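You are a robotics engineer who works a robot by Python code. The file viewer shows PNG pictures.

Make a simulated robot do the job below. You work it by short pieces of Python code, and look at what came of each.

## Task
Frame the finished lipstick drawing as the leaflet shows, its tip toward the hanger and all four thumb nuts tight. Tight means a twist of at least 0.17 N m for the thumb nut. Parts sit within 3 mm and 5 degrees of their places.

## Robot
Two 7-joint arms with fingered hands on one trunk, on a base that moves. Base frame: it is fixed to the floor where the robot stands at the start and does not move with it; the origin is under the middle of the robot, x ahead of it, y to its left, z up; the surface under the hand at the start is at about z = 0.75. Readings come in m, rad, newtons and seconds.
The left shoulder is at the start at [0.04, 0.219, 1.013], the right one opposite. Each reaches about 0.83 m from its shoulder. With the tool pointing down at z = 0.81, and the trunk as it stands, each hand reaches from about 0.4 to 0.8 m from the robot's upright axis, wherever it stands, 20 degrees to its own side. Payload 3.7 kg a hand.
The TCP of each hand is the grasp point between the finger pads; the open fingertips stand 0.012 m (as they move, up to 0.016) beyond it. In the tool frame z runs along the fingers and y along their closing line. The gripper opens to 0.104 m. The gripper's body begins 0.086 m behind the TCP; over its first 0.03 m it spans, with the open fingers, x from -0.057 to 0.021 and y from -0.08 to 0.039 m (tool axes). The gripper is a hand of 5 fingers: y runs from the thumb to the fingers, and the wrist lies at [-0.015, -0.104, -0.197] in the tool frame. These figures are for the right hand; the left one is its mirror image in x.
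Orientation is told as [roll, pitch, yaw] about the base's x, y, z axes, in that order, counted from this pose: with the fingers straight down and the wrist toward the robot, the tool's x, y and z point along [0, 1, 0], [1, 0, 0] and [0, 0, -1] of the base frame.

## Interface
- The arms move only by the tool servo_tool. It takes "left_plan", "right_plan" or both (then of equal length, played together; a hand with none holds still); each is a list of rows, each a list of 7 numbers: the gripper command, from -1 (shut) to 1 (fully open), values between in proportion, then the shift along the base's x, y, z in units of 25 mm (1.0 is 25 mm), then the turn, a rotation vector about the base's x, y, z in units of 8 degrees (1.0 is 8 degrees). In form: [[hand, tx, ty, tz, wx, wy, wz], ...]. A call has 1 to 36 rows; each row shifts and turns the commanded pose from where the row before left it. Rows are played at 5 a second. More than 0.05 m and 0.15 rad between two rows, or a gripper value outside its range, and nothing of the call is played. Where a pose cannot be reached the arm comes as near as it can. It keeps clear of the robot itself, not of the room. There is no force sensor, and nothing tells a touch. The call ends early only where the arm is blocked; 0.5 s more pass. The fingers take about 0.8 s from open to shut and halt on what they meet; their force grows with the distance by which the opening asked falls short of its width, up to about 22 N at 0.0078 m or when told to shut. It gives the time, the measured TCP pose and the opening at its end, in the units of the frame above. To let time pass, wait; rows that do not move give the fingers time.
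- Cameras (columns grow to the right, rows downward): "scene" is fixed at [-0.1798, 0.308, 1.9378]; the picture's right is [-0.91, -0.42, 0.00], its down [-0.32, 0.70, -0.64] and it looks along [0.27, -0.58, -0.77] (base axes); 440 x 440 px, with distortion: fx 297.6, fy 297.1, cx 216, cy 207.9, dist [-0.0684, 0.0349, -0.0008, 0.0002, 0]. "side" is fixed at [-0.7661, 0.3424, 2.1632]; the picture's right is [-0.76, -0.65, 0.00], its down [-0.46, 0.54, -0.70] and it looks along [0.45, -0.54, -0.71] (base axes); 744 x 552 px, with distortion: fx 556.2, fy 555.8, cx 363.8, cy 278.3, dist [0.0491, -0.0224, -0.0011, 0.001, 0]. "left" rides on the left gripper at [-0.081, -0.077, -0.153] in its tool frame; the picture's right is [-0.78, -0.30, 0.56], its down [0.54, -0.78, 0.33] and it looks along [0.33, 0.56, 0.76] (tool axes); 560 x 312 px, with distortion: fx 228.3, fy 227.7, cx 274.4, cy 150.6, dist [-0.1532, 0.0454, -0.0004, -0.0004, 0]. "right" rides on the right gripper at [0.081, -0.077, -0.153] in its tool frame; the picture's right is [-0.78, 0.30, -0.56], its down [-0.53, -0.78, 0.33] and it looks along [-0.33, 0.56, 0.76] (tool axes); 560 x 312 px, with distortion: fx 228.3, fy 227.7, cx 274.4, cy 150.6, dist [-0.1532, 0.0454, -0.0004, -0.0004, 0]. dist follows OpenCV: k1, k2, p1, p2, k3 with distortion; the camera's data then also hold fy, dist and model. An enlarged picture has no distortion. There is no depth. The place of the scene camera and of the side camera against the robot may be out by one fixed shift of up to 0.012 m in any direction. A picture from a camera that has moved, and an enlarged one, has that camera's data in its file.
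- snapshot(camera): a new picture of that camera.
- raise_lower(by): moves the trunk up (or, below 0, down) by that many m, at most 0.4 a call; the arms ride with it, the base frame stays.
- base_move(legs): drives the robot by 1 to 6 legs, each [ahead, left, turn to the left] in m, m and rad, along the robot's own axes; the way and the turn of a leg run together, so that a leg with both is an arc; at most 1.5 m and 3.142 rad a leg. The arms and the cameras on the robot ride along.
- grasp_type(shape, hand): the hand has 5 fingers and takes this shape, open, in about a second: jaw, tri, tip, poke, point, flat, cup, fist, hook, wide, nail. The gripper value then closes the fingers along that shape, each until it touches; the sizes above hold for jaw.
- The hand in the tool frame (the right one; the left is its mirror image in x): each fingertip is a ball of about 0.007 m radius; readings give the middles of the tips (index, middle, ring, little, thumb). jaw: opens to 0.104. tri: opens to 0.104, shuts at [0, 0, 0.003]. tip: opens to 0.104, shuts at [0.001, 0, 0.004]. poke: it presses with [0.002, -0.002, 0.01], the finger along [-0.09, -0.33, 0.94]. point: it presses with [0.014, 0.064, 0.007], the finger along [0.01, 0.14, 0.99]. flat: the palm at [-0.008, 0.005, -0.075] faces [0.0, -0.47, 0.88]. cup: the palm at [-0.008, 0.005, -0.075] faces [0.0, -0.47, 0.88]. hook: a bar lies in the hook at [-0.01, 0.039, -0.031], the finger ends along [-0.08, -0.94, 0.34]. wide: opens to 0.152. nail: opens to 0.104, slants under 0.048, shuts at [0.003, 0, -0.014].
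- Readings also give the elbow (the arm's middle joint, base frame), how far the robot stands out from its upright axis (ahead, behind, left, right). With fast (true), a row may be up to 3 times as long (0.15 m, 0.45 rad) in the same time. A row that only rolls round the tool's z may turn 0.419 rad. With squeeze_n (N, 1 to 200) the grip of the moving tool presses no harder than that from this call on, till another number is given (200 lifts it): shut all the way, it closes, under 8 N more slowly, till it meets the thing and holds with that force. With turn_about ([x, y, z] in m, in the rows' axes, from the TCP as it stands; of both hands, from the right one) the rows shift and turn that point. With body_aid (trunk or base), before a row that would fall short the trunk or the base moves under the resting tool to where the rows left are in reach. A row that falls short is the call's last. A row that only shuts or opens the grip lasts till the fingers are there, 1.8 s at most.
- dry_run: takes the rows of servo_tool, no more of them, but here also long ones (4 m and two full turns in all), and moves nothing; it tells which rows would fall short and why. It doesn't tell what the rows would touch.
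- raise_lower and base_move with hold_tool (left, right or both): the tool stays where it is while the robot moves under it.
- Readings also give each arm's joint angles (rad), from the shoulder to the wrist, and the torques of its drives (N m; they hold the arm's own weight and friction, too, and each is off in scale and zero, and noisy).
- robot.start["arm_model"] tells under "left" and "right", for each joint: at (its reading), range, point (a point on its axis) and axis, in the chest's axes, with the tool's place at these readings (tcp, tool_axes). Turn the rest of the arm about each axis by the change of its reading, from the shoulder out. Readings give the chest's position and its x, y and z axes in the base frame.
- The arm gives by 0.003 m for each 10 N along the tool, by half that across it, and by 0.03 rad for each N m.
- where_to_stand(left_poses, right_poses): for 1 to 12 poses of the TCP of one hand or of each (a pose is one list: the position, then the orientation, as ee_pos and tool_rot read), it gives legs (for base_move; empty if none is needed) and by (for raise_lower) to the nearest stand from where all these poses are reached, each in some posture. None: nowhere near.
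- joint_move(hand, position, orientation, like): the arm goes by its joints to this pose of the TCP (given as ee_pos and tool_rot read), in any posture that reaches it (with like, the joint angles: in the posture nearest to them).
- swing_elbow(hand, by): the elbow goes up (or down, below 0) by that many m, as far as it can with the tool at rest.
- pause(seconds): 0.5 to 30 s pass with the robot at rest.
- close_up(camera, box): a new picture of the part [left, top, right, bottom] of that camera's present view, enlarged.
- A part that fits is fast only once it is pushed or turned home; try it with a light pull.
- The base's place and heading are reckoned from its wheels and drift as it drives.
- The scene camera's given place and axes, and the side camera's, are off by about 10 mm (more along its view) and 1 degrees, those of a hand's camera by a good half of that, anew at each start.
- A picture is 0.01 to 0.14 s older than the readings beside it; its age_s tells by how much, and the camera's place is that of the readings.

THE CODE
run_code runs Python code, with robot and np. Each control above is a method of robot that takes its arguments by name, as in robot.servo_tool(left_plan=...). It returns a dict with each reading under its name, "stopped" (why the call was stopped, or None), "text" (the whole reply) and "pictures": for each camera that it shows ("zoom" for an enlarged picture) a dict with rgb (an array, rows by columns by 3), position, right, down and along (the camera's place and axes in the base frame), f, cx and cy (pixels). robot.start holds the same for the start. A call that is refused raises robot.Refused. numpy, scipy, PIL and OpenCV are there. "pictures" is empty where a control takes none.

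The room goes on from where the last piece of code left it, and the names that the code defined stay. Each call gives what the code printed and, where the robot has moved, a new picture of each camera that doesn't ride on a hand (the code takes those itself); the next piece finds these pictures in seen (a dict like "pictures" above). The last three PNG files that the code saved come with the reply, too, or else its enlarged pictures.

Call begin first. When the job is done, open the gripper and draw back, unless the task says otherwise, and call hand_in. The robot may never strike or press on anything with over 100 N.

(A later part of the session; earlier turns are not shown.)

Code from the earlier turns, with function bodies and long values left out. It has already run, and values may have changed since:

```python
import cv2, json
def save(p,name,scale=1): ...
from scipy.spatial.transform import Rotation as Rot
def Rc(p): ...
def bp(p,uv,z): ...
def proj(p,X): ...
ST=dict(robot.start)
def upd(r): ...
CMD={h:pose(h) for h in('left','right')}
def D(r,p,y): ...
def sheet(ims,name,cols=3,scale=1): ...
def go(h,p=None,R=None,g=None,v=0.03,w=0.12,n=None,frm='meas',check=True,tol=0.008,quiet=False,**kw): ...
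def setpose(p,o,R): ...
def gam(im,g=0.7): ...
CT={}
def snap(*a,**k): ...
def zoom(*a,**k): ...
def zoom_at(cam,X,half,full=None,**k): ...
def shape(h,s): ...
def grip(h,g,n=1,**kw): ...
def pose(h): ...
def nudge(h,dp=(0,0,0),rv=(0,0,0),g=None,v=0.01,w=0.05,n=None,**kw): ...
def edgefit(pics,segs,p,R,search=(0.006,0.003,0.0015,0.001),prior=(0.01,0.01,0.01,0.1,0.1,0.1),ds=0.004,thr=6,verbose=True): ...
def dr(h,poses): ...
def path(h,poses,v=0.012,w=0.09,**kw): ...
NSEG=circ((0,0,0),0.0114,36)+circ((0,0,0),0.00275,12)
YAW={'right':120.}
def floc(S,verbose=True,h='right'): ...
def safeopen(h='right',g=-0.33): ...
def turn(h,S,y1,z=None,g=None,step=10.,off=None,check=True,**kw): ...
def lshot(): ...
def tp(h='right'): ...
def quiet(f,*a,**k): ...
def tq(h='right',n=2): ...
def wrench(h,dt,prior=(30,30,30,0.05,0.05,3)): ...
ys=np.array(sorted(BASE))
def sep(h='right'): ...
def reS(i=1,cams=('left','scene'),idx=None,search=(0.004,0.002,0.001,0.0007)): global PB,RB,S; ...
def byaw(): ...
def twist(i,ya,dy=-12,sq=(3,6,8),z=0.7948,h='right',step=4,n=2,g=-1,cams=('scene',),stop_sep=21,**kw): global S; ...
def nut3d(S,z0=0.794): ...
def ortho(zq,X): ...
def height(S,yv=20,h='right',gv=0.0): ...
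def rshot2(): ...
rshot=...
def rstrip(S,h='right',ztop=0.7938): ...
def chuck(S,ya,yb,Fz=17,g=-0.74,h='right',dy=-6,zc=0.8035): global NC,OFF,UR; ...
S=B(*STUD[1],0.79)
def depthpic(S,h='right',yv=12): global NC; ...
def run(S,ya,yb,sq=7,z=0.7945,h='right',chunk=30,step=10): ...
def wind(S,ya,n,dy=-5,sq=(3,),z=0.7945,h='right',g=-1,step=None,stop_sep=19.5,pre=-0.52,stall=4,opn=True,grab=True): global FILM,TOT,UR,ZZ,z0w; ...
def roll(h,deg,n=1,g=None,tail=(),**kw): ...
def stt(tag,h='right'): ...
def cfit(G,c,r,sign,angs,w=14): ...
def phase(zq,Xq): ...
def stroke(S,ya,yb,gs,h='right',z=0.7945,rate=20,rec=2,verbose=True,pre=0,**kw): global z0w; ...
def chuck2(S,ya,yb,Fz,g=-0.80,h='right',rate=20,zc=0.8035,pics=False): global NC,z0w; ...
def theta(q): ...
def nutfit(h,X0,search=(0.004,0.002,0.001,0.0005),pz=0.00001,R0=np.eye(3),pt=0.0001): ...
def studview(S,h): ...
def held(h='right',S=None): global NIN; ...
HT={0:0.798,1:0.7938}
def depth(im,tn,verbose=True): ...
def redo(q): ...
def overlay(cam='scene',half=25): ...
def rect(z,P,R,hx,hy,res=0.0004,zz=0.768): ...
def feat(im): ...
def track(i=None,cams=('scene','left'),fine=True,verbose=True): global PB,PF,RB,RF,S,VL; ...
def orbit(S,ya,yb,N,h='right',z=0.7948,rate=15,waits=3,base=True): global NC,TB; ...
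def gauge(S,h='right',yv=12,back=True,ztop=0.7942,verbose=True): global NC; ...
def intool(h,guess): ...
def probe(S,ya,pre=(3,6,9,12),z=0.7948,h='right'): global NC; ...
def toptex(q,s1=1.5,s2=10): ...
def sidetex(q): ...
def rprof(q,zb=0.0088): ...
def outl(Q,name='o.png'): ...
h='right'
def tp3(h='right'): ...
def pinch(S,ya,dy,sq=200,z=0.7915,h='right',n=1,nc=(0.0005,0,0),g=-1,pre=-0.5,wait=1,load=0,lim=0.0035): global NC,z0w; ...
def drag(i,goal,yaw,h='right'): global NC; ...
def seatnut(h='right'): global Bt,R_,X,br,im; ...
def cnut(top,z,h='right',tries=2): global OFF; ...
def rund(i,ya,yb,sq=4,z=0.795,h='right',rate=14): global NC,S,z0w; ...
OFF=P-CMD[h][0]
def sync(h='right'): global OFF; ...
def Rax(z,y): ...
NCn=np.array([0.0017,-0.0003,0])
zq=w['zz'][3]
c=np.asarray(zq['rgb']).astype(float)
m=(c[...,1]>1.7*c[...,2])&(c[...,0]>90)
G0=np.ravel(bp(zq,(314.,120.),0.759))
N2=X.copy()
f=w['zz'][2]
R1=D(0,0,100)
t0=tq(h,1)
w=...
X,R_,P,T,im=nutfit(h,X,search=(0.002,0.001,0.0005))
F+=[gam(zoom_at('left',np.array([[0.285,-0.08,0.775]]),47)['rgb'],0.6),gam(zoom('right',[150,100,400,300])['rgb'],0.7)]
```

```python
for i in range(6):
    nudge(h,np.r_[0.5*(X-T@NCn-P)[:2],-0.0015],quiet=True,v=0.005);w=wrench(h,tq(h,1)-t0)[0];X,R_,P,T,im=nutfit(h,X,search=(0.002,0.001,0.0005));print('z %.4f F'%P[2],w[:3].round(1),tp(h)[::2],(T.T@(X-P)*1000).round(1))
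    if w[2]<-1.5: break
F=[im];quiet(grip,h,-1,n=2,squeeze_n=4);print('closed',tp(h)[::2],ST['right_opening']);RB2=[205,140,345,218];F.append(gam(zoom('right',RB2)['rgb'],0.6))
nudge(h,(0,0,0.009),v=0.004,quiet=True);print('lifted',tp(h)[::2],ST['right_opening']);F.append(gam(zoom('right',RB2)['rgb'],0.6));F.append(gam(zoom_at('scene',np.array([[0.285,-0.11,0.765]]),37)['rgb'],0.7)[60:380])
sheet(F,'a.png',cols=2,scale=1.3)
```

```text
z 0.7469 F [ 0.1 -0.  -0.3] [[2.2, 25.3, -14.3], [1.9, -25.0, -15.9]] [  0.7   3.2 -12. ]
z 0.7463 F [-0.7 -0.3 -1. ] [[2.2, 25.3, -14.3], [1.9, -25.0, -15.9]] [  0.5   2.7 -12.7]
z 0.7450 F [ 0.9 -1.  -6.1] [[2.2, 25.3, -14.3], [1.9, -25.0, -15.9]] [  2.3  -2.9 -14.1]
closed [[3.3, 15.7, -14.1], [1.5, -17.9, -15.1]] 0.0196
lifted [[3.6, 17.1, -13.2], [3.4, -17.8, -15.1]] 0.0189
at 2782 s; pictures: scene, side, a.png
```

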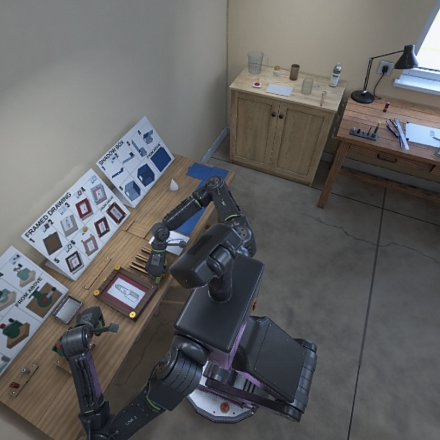

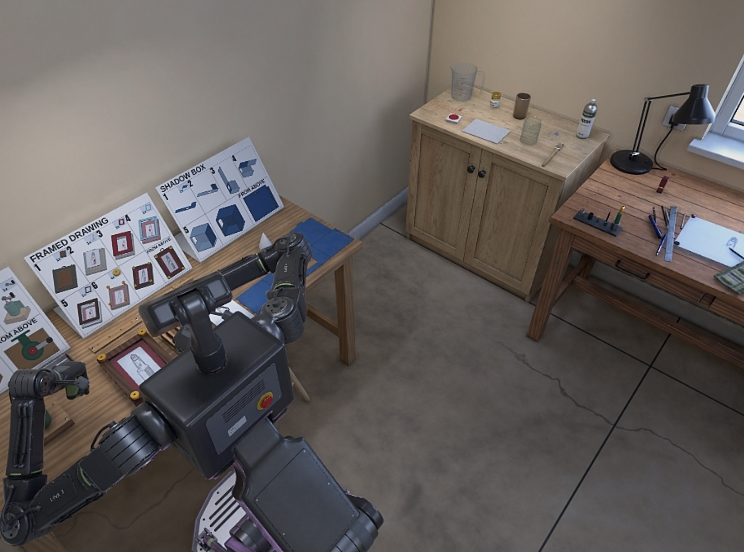

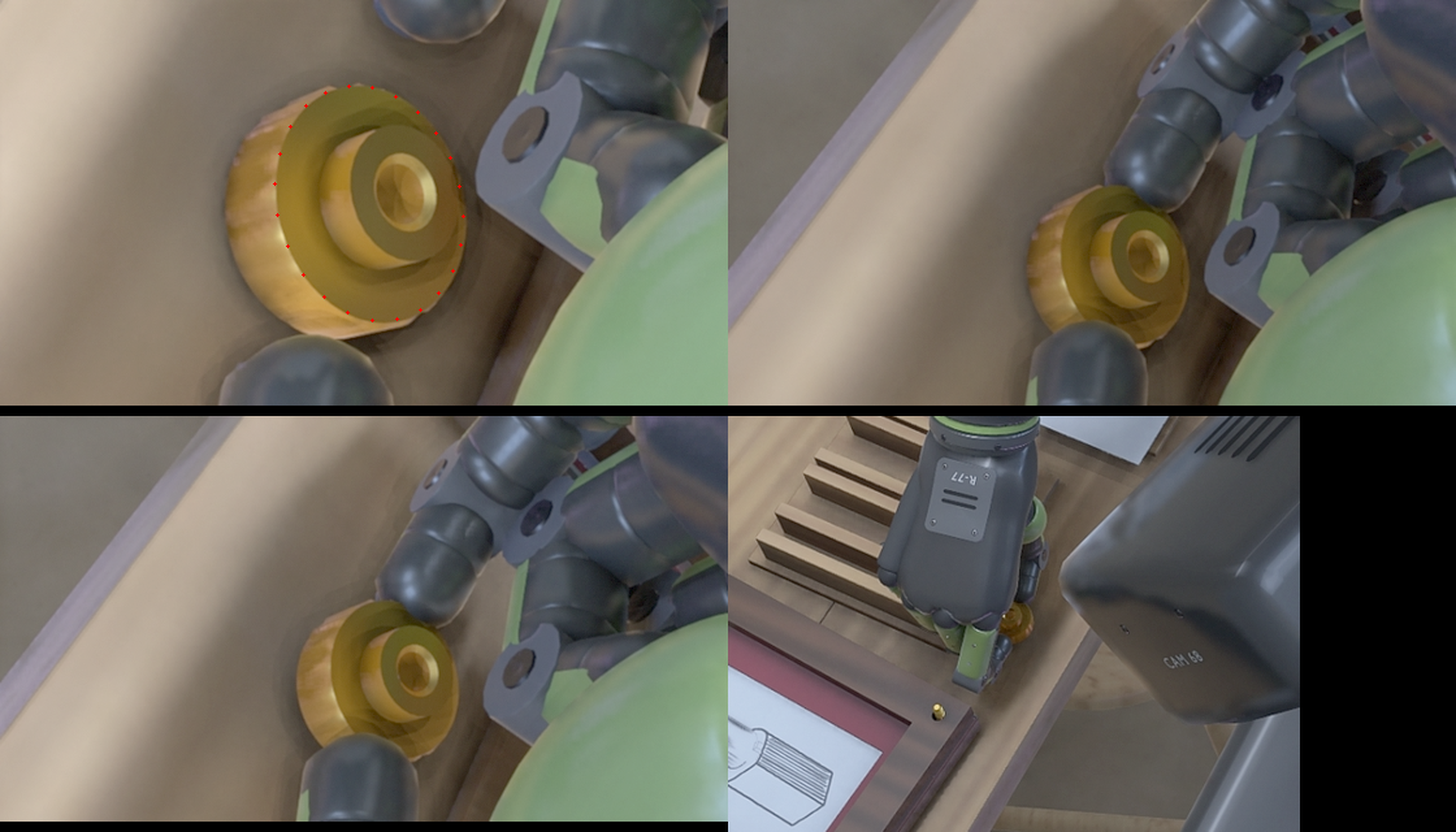

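```python
def disc(h,Xt,Rt,who=None,search=(0.002,0.001,0.0005,0.0003),pt=0.15):
    f=snap(h);o,C=np.array(f['position']),Rc(f);T=C@CT[h][1].T;P=o-T@CT[h][0]
    z=zoom_at(h,(P+T@Xt)[None],47,full=f);setpose(z,o,C)
    X,R_=edgefit([z],NSEG,P+T@Xt,T@Rt,search=search,prior=(0.003,0.003,0.003,pt,pt,pt),ds=0.001,thr=3,verbose=False)
    im=gam(z['rgb'],0.6).copy();A=np.radians(np.arange(0,360,15))
    for u in proj(z,X+np.c_[0.0114*np.cos(A),0.0114*np.sin(A),0*A]@R_.T): cv2.circle(im,(int(u[0]),int(u[1])),1,(255,0,0),-1)
    Xt,Rt=T.T@(X-P),T.T@R_;print('  t %.1f disc in %s tool'%(ST['time_s'],h),(Xt*1000).round(1),'axis',Rt[:,2].round(3),'sep %.1f'%sep(h));return Xt,Rt,im
XT=np.array([0.0025,-0.0005,-0.014]);RT=Rot.from_rotvec([0,np.radians(8),0]).as_matrix()@np.diag([1,-1,-1.]);F=[]
for i in range(3):
    XT,RT,im=disc(h,XT,RT);F.append(im)
    if i<2: upd(robot.pause(seconds=2.0))
sheet(F,'a.png')
```

```text
t 2781.9 disc in right tool [  3.8  -1.  -15.3] axis [-0.004  0.011 -1.   ] sep 34.9
  t 2783.9 disc in right tool [  4.   -1.3 -15.8] axis [-0.008  0.014 -1.   ] sep 34.9
  t 2785.9 disc in right tool [  4.2  -1.7 -15.9] axis [-0.014  0.005 -1.   ] sep 33.7
at 2786 s; pictures: scene, side, a.png
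```

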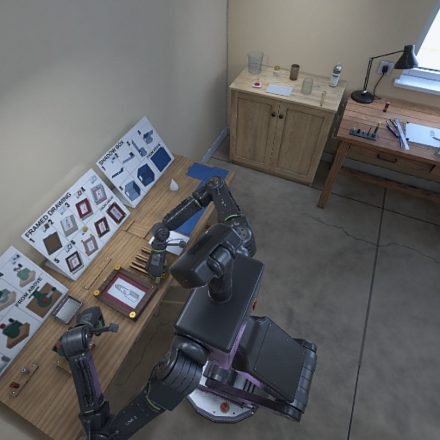

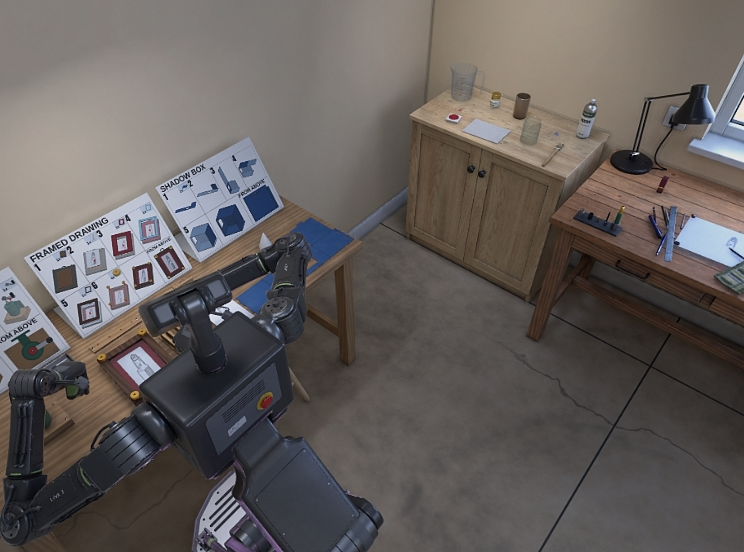

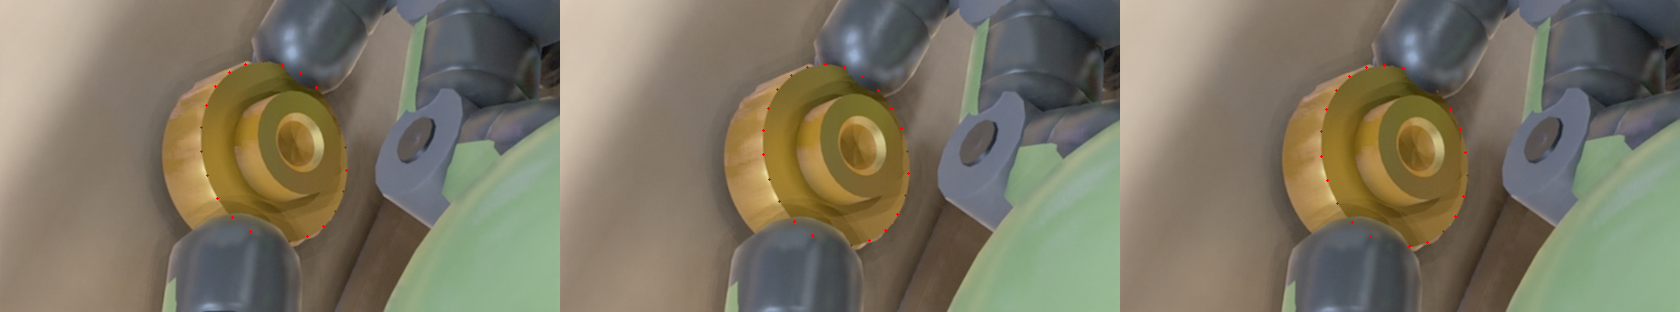

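```python
Rr=Rax([0,1,0],[1,0,0]);Rl=Rax([0,-1,0],[0,0,-1]);HP=np.array([0.385,0.02,0.895])
shape('left','tri')
from scipy.spatial.transform import Slerp
R0l=CMD['left'][1];Rm=Slerp([0,1],Rot.from_matrix([R0l,Rl]))(0.5).as_matrix()
go('left',[0.37,0.12,0.91],Rm,frm='cmd',v=0.05,w=0.14,g=-0.25)
if ST['left_elbow'][1]<0.49: go('left',HP+[0,0.065,0],Rl,frm='cmd',v=0.05,w=0.14)
XT,RT,im=disc(h,XT,RT);sheet([im,snap('left')],'a.png',cols=2,scale=1.3)
dr(h,[(pose(h)[0]+[0,0,0.06],pose(h)[1]),(np.array([0.34,-0.05,0.87]),D(30,0,60)),(HP-Rr@(XT+[0,0,0.009]),Rr)])
```

```text
left at [0.3712 0.1181 0.9079] err mm [ 1.2 -1.9 -2.1] deg [ 0.43 -0.07 -0.11] open 0.0362 elbow [0.1885, 0.4016, 0.9258]
left at [0.3852 0.0844 0.8934] err mm [ 0.2 -0.6 -1.6] deg [0.16 0.03 0.1 ] open 0.0362 elbow [0.1374, 0.3992, 0.8692]
  t 2792.7 disc in right tool [  4.2  -2.3 -15.5] axis [ 0.001 -0.037 -0.999] sep 33.7
15 every row is in reach
right fingertips at the last pose, as now bent (base frame): [[0.406, 0.01, 0.894], [0.387, -0.031, 0.883], [0.385, -0.04, 0.867], [0.384, -0.045, 0.856], [0.372, 0.01, 0.894]]
at 2793 s; pictures: scene, side, a.png
```

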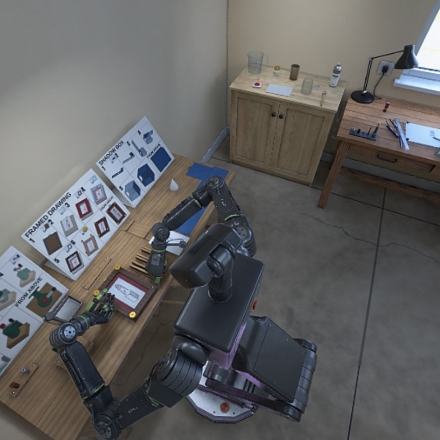

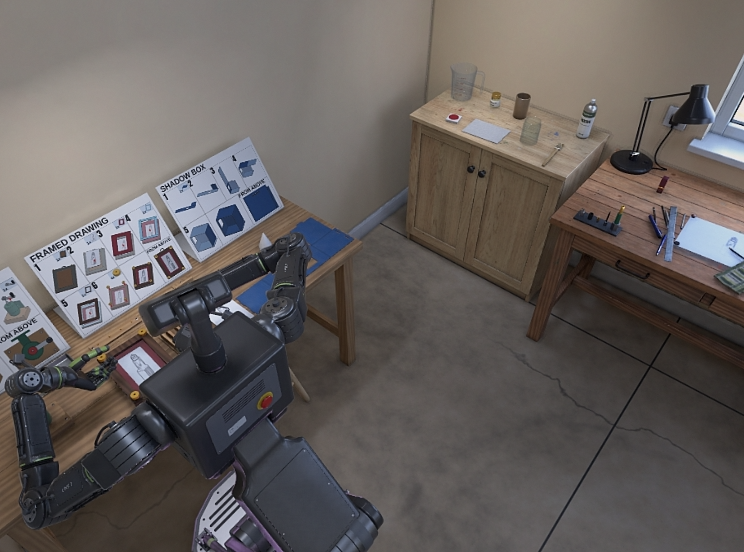

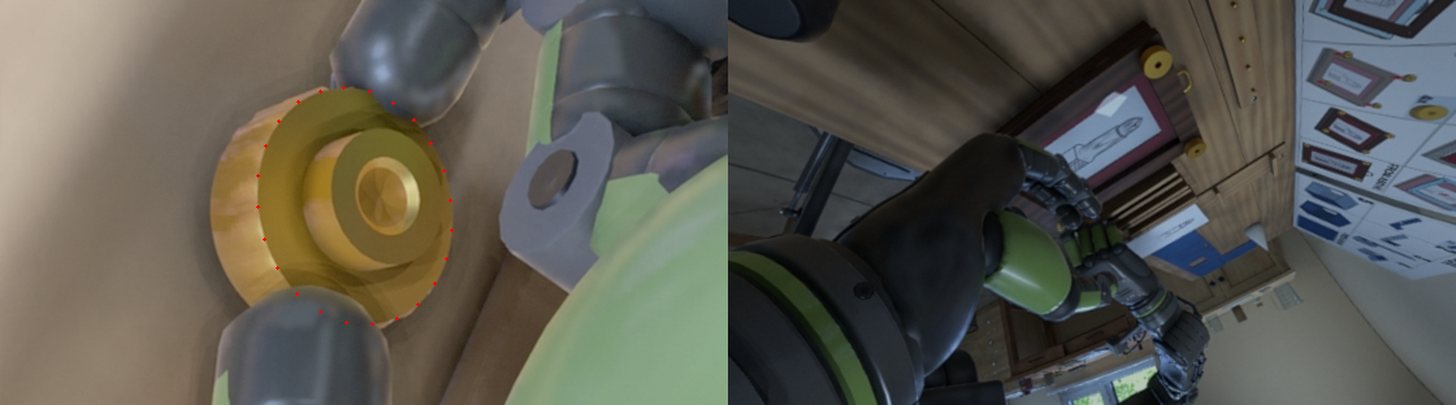

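```python
CMD[h]=(pose(h)[0],CMD[h][1]);p0,R0=CMD[h]
path(h,[(np.r_[p0[:2],0.815],R0)],v=0.012);XT,RT,im=disc(h,XT,RT);F=[im]
PR=HP-Rr@(XT+[0,0,0.009])
if sep(h)>28:
    path(h,[(np.array([0.35,-0.025,0.85]),D(15,0,50)),(PR-[0,0.025,0],Rr),(PR,Rr)],v=0.016,w=0.11);XT,RT,im=disc(h,XT,RT);F.append(im)
    F+=[gam(zoom_at('left',HP[None],47)['rgb'],0.6),gam(zoom_at('scene',HP[None],40)['rgb'],0.7)[60:372]]
sheet(F,'a.png',cols=2,scale=1.3)
```

```text
right 6 rows; at [ 0.2925 -0.1106  0.8163] err [ 0.  -1.4  1.3] [ 0.21 -0.2  -0.33] open 0.018 elbow [0.1819, -0.4666, 1.0561]
  t 2794.4 disc in right tool [  3.9  -1.9 -14.9] axis [ 0.002 -0.043 -0.999] sep 33.7
right 25 rows; at [0.385  0.0227 0.8917] err [-1.9 -3.2  0.6] [-0.39  0.4  -0.02] open 0.0184 elbow [0.1676, -0.4384, 0.946]
  t 2799.9 disc in right tool [  4.5  -1.5 -15.3] axis [ 0.026 -0.004 -1.   ] sep 34.3
at 2800 s; pictures: scene, side, a.png
```

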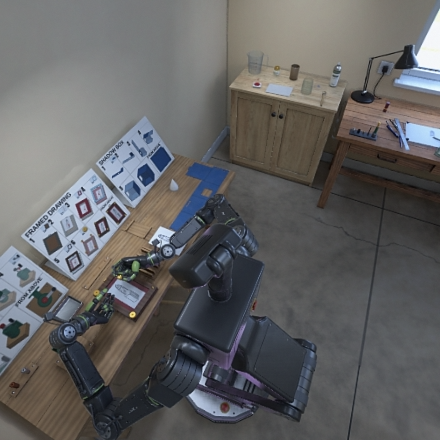

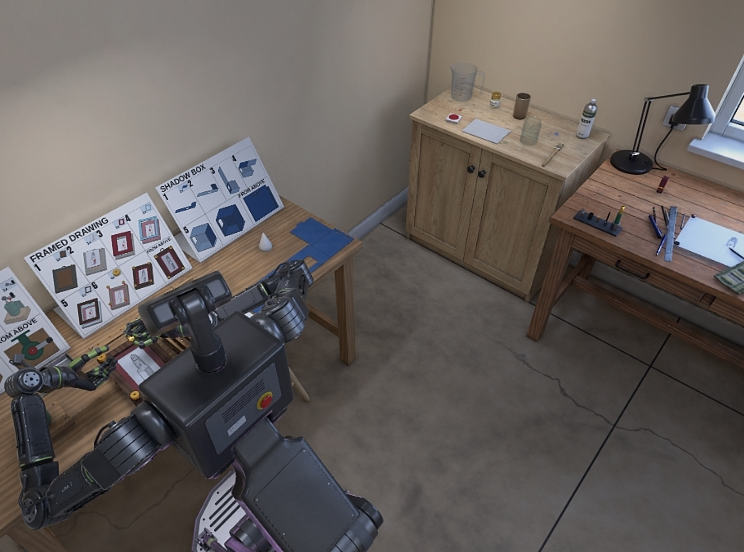

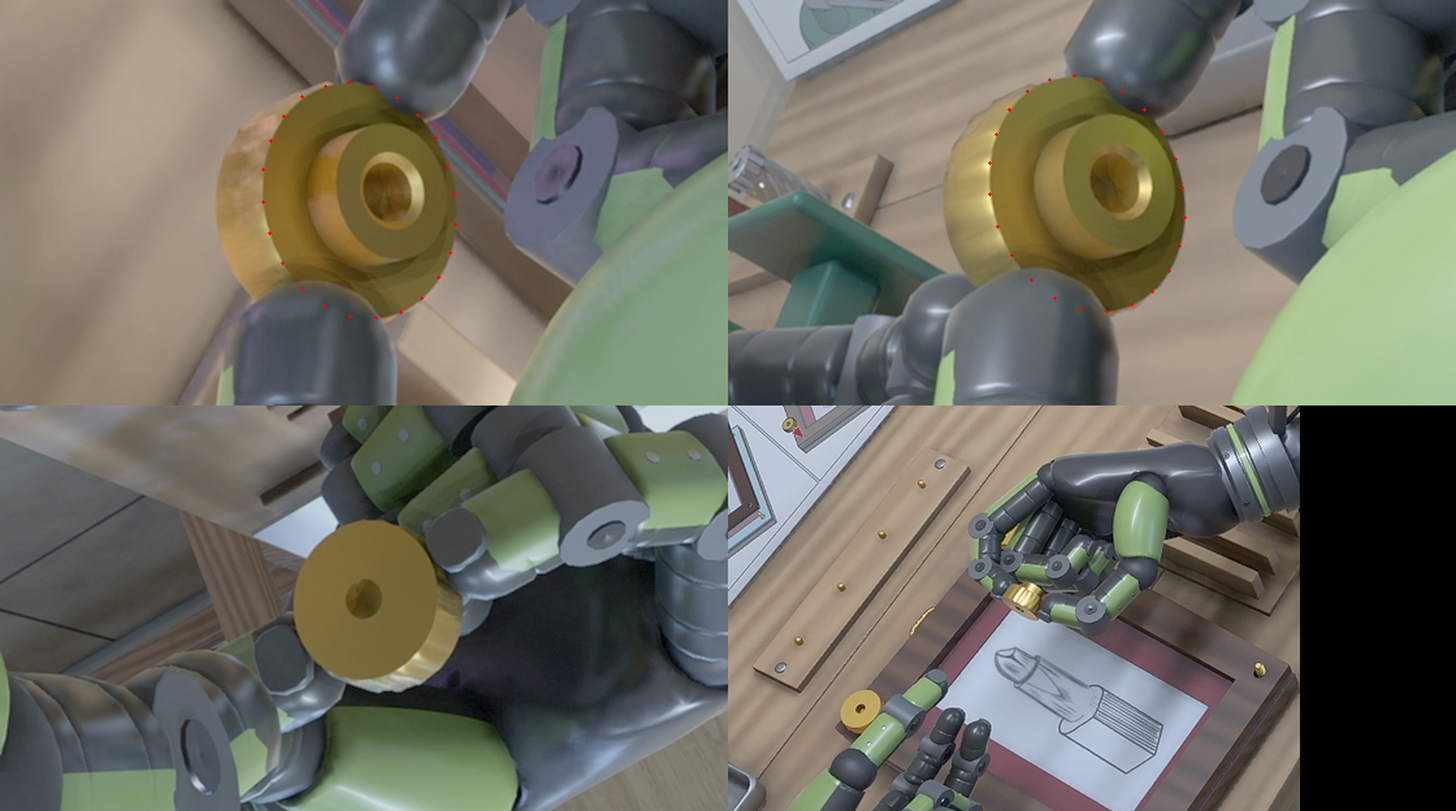

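```python
CMD['left']=(pose('left')[0],Rl);XL=Rl.T@(HP+[-0.001,-0.002,0.001]-pose('left')[0]);RL=np.diag([1,-1,-1.]);F=[]
XL,RL,im=disc('left',XL,RL,search=(0.004,0.002,0.001,0.0005),pt=0.03);F.append(im)
TG=np.array([0.,0.0003,0.])
for zt in (0.024,0.008):
    d=XL-TG-[0,0,zt];nudge('left',Rl@d,quiet=True,v=0.012);XL,RL,im=disc('left',XL-d,RL,search=(0.003,0.002,0.001,0.0005),pt=0.03);F.append(im)
    print(ST['text'][ST['text'].find('right_elbow'):][:200] if 'reach' in ST['text'] else '')
XT,RT,im=disc(h,XT,RT);F.append(im);sheet(F,'a.png',cols=2,scale=1.3)
```

```text
t 2799.9 disc in left tool [ 0.1 -1.9 65.7] axis [-0.002  0.022 -1.   ] sep 53.0
  t 2801.2 disc in left tool [-0.2  0.8 24.8] axis [ 0.002  0.041 -0.999] sep 53.0

  t 2802.1 disc in left tool [-0.5  0.7  7.1] axis [-0.015  0.05  -0.999] sep 53.0

  t 2802.1 disc in right tool [  4.3  -1.9 -15.3] axis [ 0.024 -0.028 -0.999] sep 34.0
at 2802 s; pictures: scene, side, a.png
```

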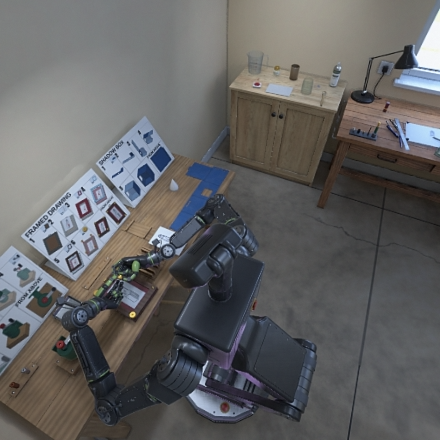

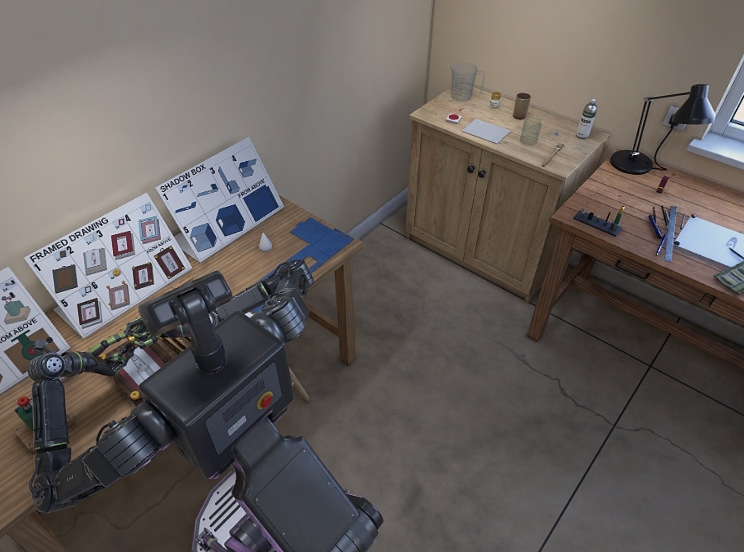

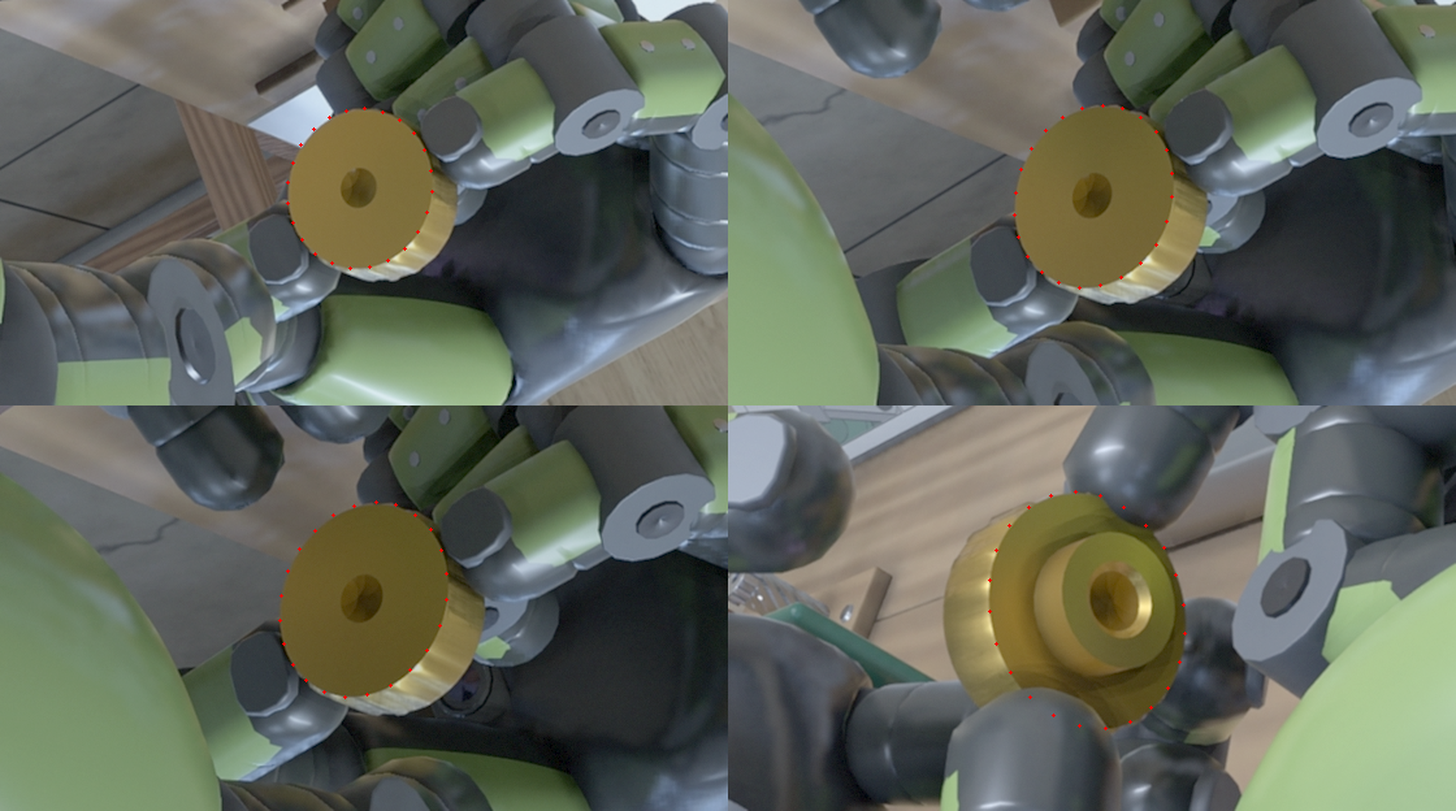

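```python
d=XL-np.array([0.,0.0003,-0.0006]);nudge('left',Rl@d,quiet=True,v=0.006);XL,RL,im=disc('left',XL-d,RL,pt=0.03);F=[im]
d=XL-np.array([0.,0.0003,-0.0006])
if np.abs(d).max()>0.0008: nudge('left',Rl@d*0.8,quiet=True,v=0.006);XL,RL,im=disc('left',XL-0.8*d,RL,pt=0.03)
quiet(grip,'left',-0.5,squeeze_n=3);quiet(grip,'left',-1,n=2);XL,RL,im=disc('left',XL,RL,pt=0.05);F.append(im);print(tp3('left'),ST['left_opening'])
XT,RT,im=disc(h,XT,RT);F.append(im);F.append(gam(zoom_at('scene',HP[None],37)['rgb'],0.7)[60:372]);sheet(F,'a.png',cols=2,scale=1.3)
```

```text
t 2802.7 disc in left tool [ 0.5 -0.2 -0.8] axis [-0.03   0.053 -0.998] sep 53.0
  t 2804.6 disc in left tool [ 0.3 -1.2 -0.4] axis [-0.036  0.054 -0.998] sep 30.9
[[-8.5, 14.2, 5.7], [9.4, 15.5, 4.5], [0.5, -16.7, 2.8]] 0.0148
  t 2804.6 disc in right tool [  4.5  -1.9 -15. ] axis [ 0.039 -0.043 -0.998] sep 33.8
at 2805 s; pictures: scene, side, a.png
```

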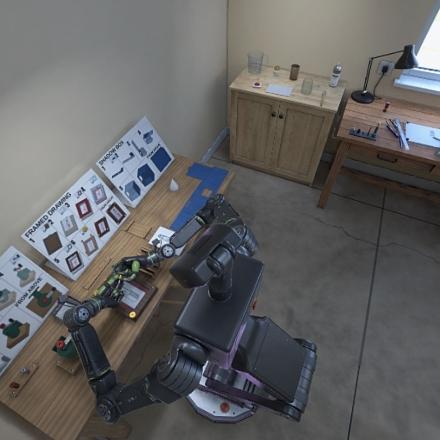

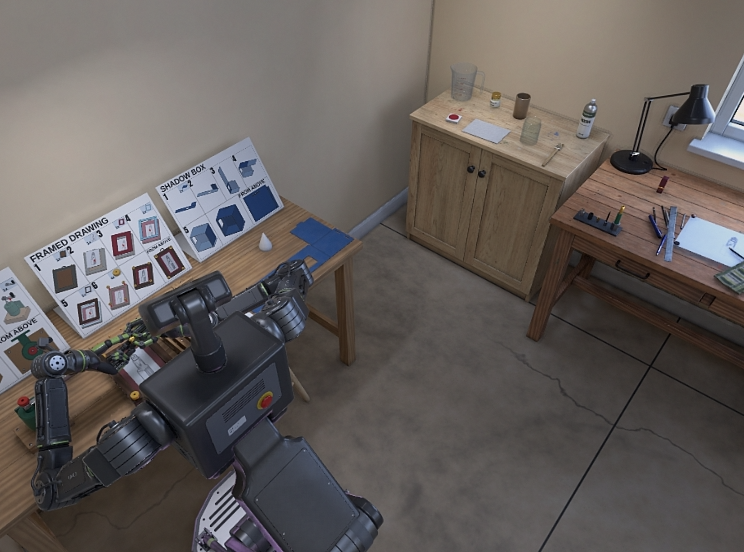

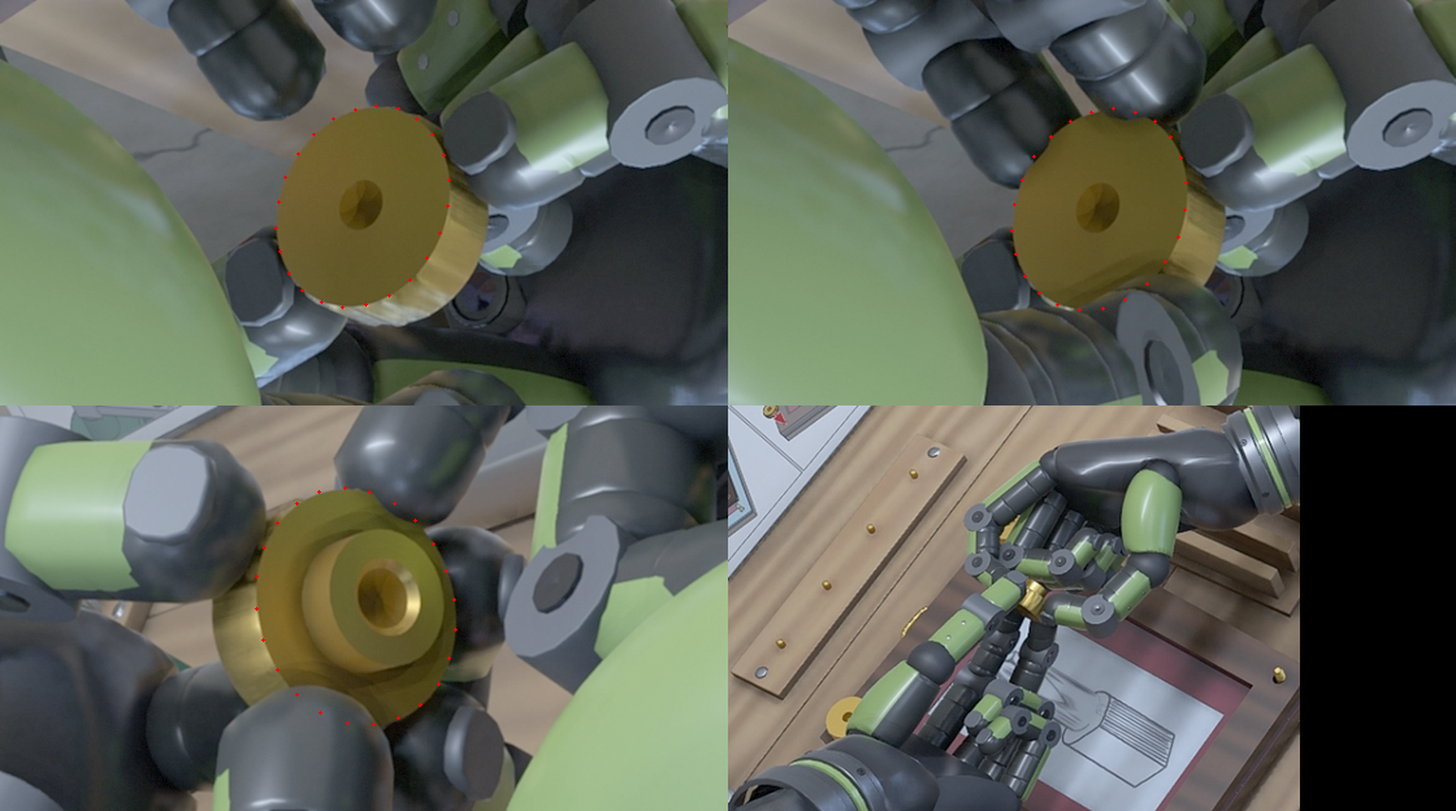

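```python
quiet(grip,h,-0.2,n=2);XL,RL,im=disc('left',XL,RL,pt=0.05);F=[im]
CMD[h]=(pose(h)[0],Rr);nudge(h,(0,-0.03,0),quiet=True,v=0.008)
path(h,[(CMD[h][0]+[0,-0.07,0.01],Rr),(np.array([0.38,-0.22,0.90]),D(0,0,40))],v=0.04,w=0.14);YAW[h]=40
XL,RL,im=disc('left',XL,RL,pt=0.05);F.append(im)
track(3);reS(3,('scene',),None,(0.0015,0.001,0.0007));print('S',S)
CMD['left']=(pose('left')[0],Rl);dr('left',[(np.array([0.37,0.02,0.85]),D(0,0,-35)),(np.r_[S[:2],0.815],D(0,0,-35)),(np.r_[S[:2],0.795],D(0,0,-35)),(np.r_[S[:2],0.795],D(0,0,-150))])
path('left',[(np.array([0.38,0.02,0.88]),Slerp([0,1],Rot.from_matrix([Rl,D(0,0,-35)]))(0.6).as_matrix()),(np.array([0.36,0.01,0.83]),D(0,0,-35))],v=0.016,w=0.11);YAW['left']=-35
XL,RL,im=disc('left',XL,RL,pt=0.05);F.append(im);F.append(studview(S,'left'));sheet(F,'a.png',cols=2,scale=1.3)
```

```text
t 2806.1 disc in left tool [ 0.5 -1.2  0.3] axis [-0.039  0.052 -0.998] sep 30.9
right 15 rows; at [ 0.3799 -0.2197  0.9007] err [-0.1  0.3  0.7] [-0.28  0.07 -0.49] open 0.0418 elbow [0.1145, -0.4976, 1.0122]
  t 2812.0 disc in left tool [ 0.8 -0.9  0.9] axis [-0.043  0.048 -0.998] sep 30.9
  track left 0.58 frame [0.3896 0.0225] -4.38 moved [1.2 0.5] fine-coarse [-0.5 -0.6]
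board [0.3879 0.0207] yaw -4.08 frame [0.3891 0.022 ] -3.85 S [ 0.2884 -0.0393  0.79  ]
S [ 0.2884 -0.0393  0.79  ]
28 every row is in reach
left fingertips at the last pose, as now bent (base frame): [[0.273, -0.041, 0.792], [0.281, -0.058, 0.793], [0.308, -0.061, 0.857], [0.314, -0.07, 0.863], [0.305, -0.034, 0.794]]
left 24 rows; at [0.3587 0.0073 0.8311] err [-1.3 -2.7  1.1] [ 0.31 -0.15  0.08] open 0.0148 elbow [0.2303, 0.3539, 0.9369]
  t 2817.3 disc in left tool [ 0.7 -1.2  0.8] axis [-0.039  0.047 -0.998] sep 29.7
at 2817 s; pictures: scene, side, a.png
```

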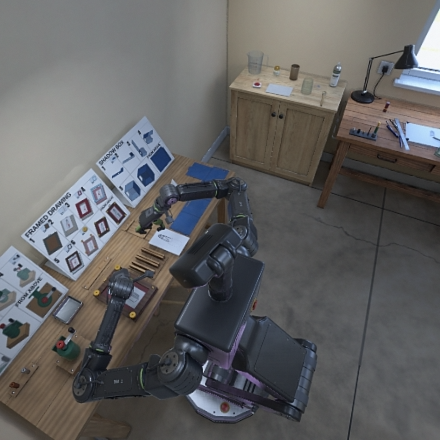

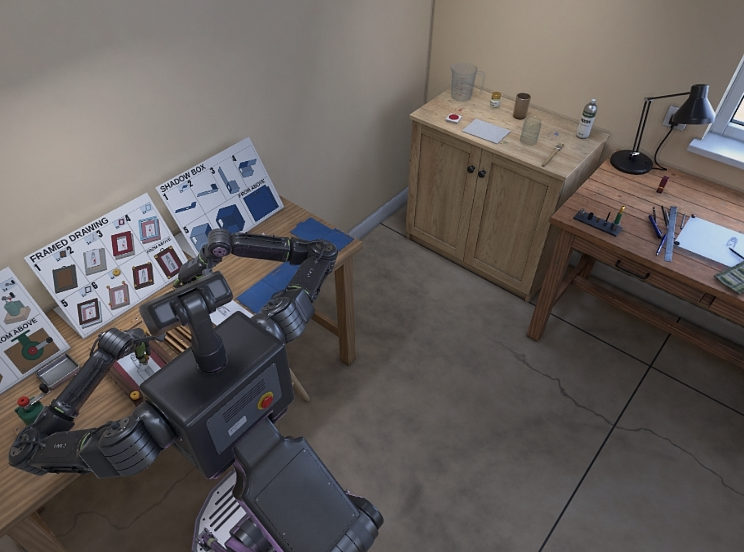

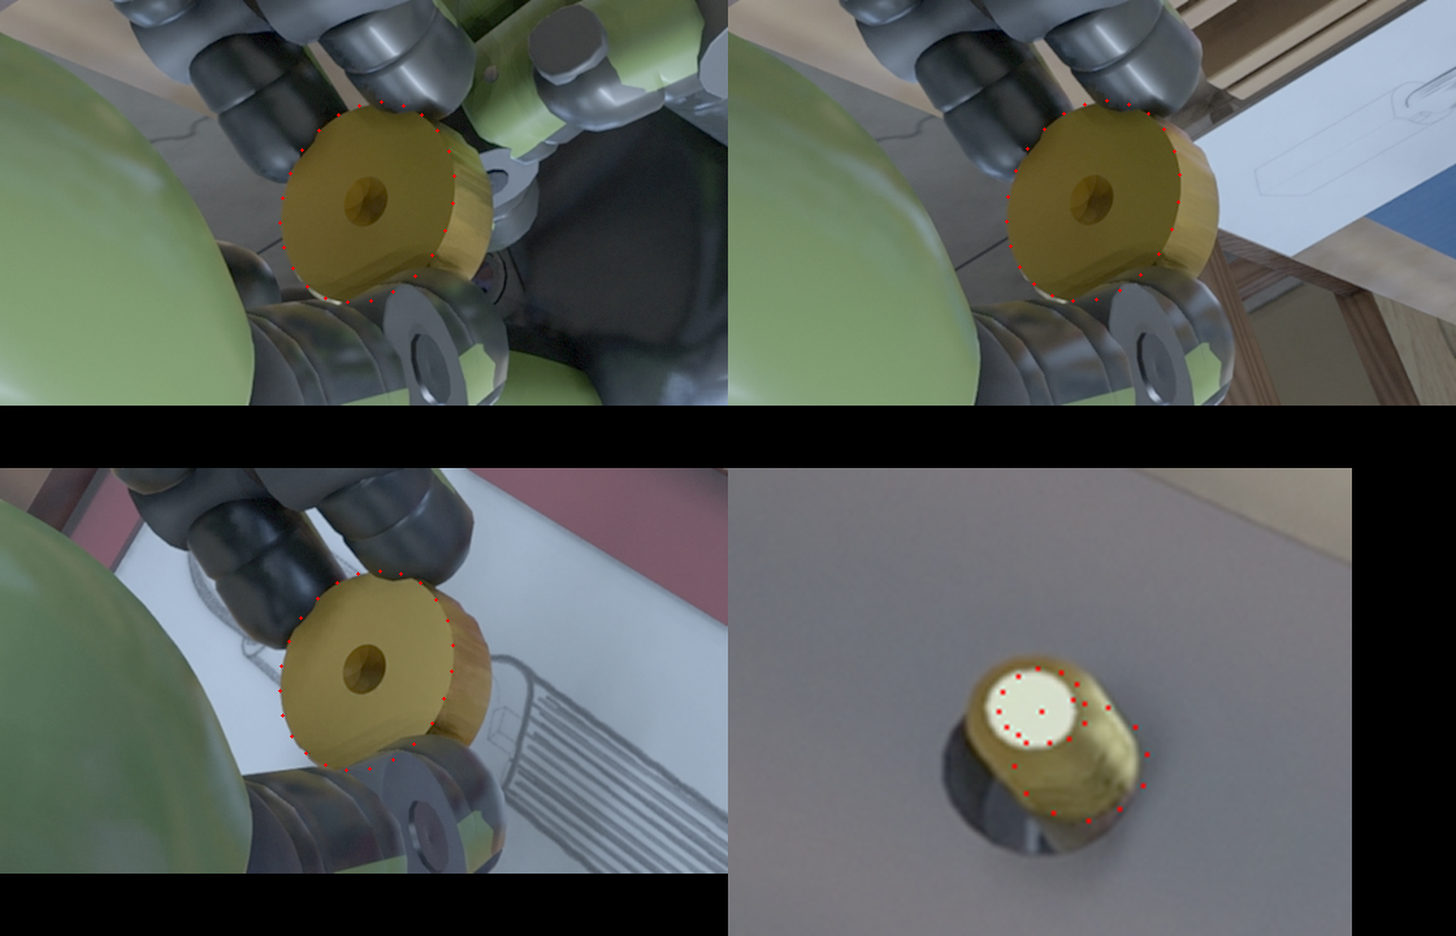

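```python
hl='left';ax=CMD[hl][1]@RL[:,2];rv=np.cross(ax,[0,0,1]);Rlv=Rot.from_rotvec(rv).as_matrix()@CMD[hl][1]
zq=floc(S-[0,0,0.003],False,hl)['zz'][3];c=np.asarray(zq['rgb']).astype(float).sum(2);u=proj(zq,S[None])[0];yy,xx=np.mgrid[:c.shape[0],:c.shape[1]];m=(np.hypot(xx-u[0],yy-u[1])<18)&(c>0.93*c[int(u[1]),int(u[0])])
S1=np.ravel(bp(zq,(xx[m].mean(),yy[m].mean()),0.7902));print('stud by tip',S1,((S1-S)*1000).round(1));
if np.abs(S1-S).max()<0.001: S[:2]=S1[:2]
P,T=floc(S,False,hl)['tool'];CMD[hl]=(pose(hl)[0],CMD[hl][1]);OFFR=OFF.copy();OFF=P-CMD[hl][0];NIN=XL.copy()
path(hl,[(np.r_[S[:2],0.814]-OFF-Rlv@NIN,Rlv)],v=0.014);X,R_,Bt,im,br=held(hl,S);F=[im]
for dz in (0.004,0.0015):
    e=S-Bt;nudge(hl,(e[0]*0.8,e[1]*0.8,e[2]+dz),quiet=True,v=0.006);X,R_,Bt,im,br=held(hl,S)
F.append(im);t0=tq(hl,0)
for i in range(8):
    e=S-Bt;ok=np.abs(e[:2]).max()<0.001 or e[2]>0.001;nudge(hl,(e[0]*0.5,e[1]*0.5,-0.0014 if (ok or e[2]<-0.002) else 0),quiet=True,v=0.004);X,R_,Bt,im,br=held(hl,S);w=wrench(hl,tq(hl,0)-t0)[0][:3];print('    F',w.round(1))
    if X[2]<0.7992 or np.abs(R_[:2,2]).max()>0.1 or NIN[2]<-0.0028: break
F.append(im);sheet(F,'a.png')
```

```text
stud by tip [ 0.2887 -0.039   0.7902] [0.3 0.3 0.2]
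left 7 rows; at [ 0.2915 -0.0405  0.8175] err [2.1 0.6 2. ] [ 0.15 -0.08  0.15] open 0.0148 elbow [0.2243, 0.3164, 0.9063]
  t 2819.6 sep 29.7 brass 1.00 in tool [ 0.8 -1.2  0.9] tilt [ 0.1 -0.2] top z 0.8161 bottom-stud [ 0.8  0.8 12.4]
  t 2820.4 sep 29.7 brass 1.00 in tool [ 0.7 -1.2  0.8] tilt [ 0.1 -0.3] top z 0.8090 bottom-stud [-0.9 -0.7  5.3]
  t 2820.9 sep 29.7 brass 1.00 in tool [ 0.8 -1.2  0.7] tilt [-1.3  0.9] top z 0.8046 bottom-stud [0.4 1.  0.9]
  t 2821.4 sep 30.6 brass 1.00 in tool [ 0.9 -1.2  0.8] tilt [-2.4  2.2] top z 0.8034 bottom-stud [ 0.2  0.2 -0.3]
    F [ 1.1 -0.5 -2.3]
  t 2821.9 sep 30.6 brass 1.00 in tool [ 0.8 -1.4  1. ] tilt [-0.8  0.8] top z 0.8010 bottom-stud [-0.2  0.  -2.7]
    F [ 1.3 -1.  -0.3]
  t 2822.6 sep 31.2 brass 1.00 in tool [ 0.6 -1.5  1.1] tilt [-1.5  1.8] top z 0.7992 bottom-stud [-0.7 -0.3 -4.5]
    F [ 2.4 -0.8  0.1]
  t 2823.0 sep 31.0 brass 1.00 in tool [ 0.1 -1.8  1.1] tilt [ 0.  -0.1] top z 0.7983 bottom-stud [-0.8 -0.2 -5.4]
    F [ 2.9 -0.1 -1.5]
at 2823 s; pictures: scene, side, a.png
```

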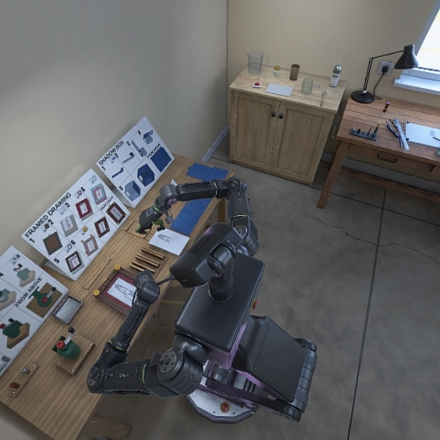

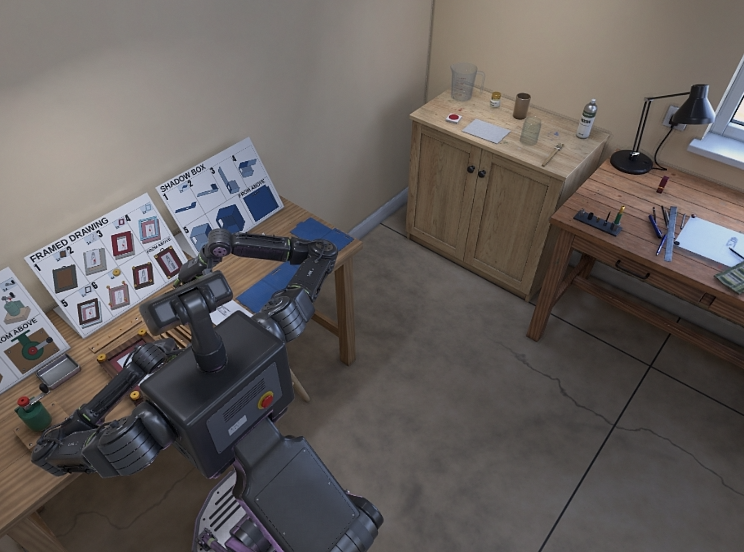

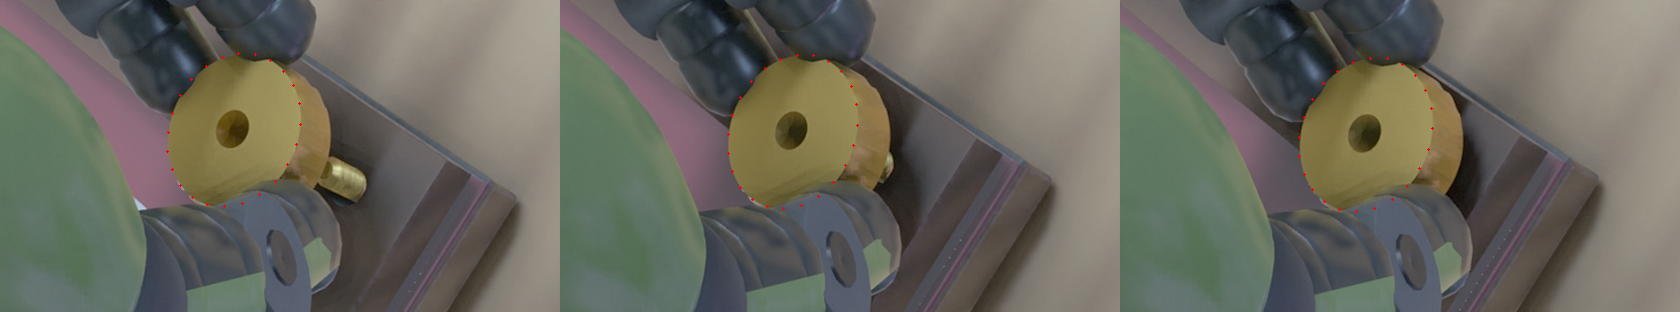

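```python
NC=np.array([0.0003,-0.0014,0]);P,T=floc(S,False,hl)['tool'];CMD[hl]=(pose(hl)[0],CMD[hl][1]);OFF=P-CMD[hl][0];S[:2]=X[:2]
quiet(turn,hl,S,-45,step=5);quiet(turn,hl,S,-150,step=8);print('sep',sep(hl),ST['left_elbow']);quiet(safeopen,hl,-0.35)
nudge(hl,(0,0,0.025),v=0.01,quiet=True);go(hl,[0.33,0.08,0.87],D(0,0,-70),frm='cmd',v=0.03,w=0.14);go(hl,[0.34,0.19,0.88],D(0,0,-50),frm='cmd',v=0.04);YAW[hl]=-50
shape(h,'tri');quiet(grip,h,-0.4);track(3);HT[3]=0.7981
CMD[h]=(pose(h)[0],CMD[h][1]);go(h,np.r_[S[:2],0.83],D(0,0,100),frm='cmd',v=0.04,w=0.14);YAW[h]=100;sync()
for k in range(4): sync();rund(3,185,35,z=max(0.7948,HT[3]-0.001))
sheet([rshot(),lshot()],'a.png',cols=2,scale=1.3)
```

```text
sep 31.0 [0.2701, 0.2717, 0.9695]
left at [0.3309 0.0803 0.8686] err mm [ 0.9  0.3 -1.4] deg [-0.15  0.07  0.3 ] open 0.0311 elbow [0.1922, 0.4472, 1.0077]
STOPPED: stopped in row 3 (left hand): the arm was blocked; the commanded pose is now the measured one
left at [0.3343 0.1144 0.8735] err mm [ -5.7 -75.6  -6.5] deg [  0.16  -0.24 -12.99] open 0.0311 elbow [0.1673, 0.4694, 1.0136]
Traceback (most recent call last):
  File "code309", line 3, in <module>
    nudge(hl,(0,0,0.025),v=0.01,quiet=True);go(hl,[0.33,0.08,0.87],D(0,0,-70),frm='cmd',v=0.03,w=0.14);go(hl,[0.34,0.19,0.88],D(0,0,-50),frm='cmd',v=0.04);YAW[hl]=-50
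                                                                                                       ~~^^^^^^^^^^^^^^^^^^^^^^^^^^^^^^^^^^^^^^^^^^^^^^^^^
  File "code17", line 15, in go
    if r.get('stopped'): CMD[h]=pose(h); raise Halt(r['stopped'])
                                         ^^^^^^^^^^^^^^^^^^^^^^^^
Halt: stopped in row 3 (left hand): the arm was blocked; the commanded pose is now the measured one
at 2833 s; pictures: scene, side, 9861_zoom.png, 9862_zoom.png, 9863_zoom.png
```

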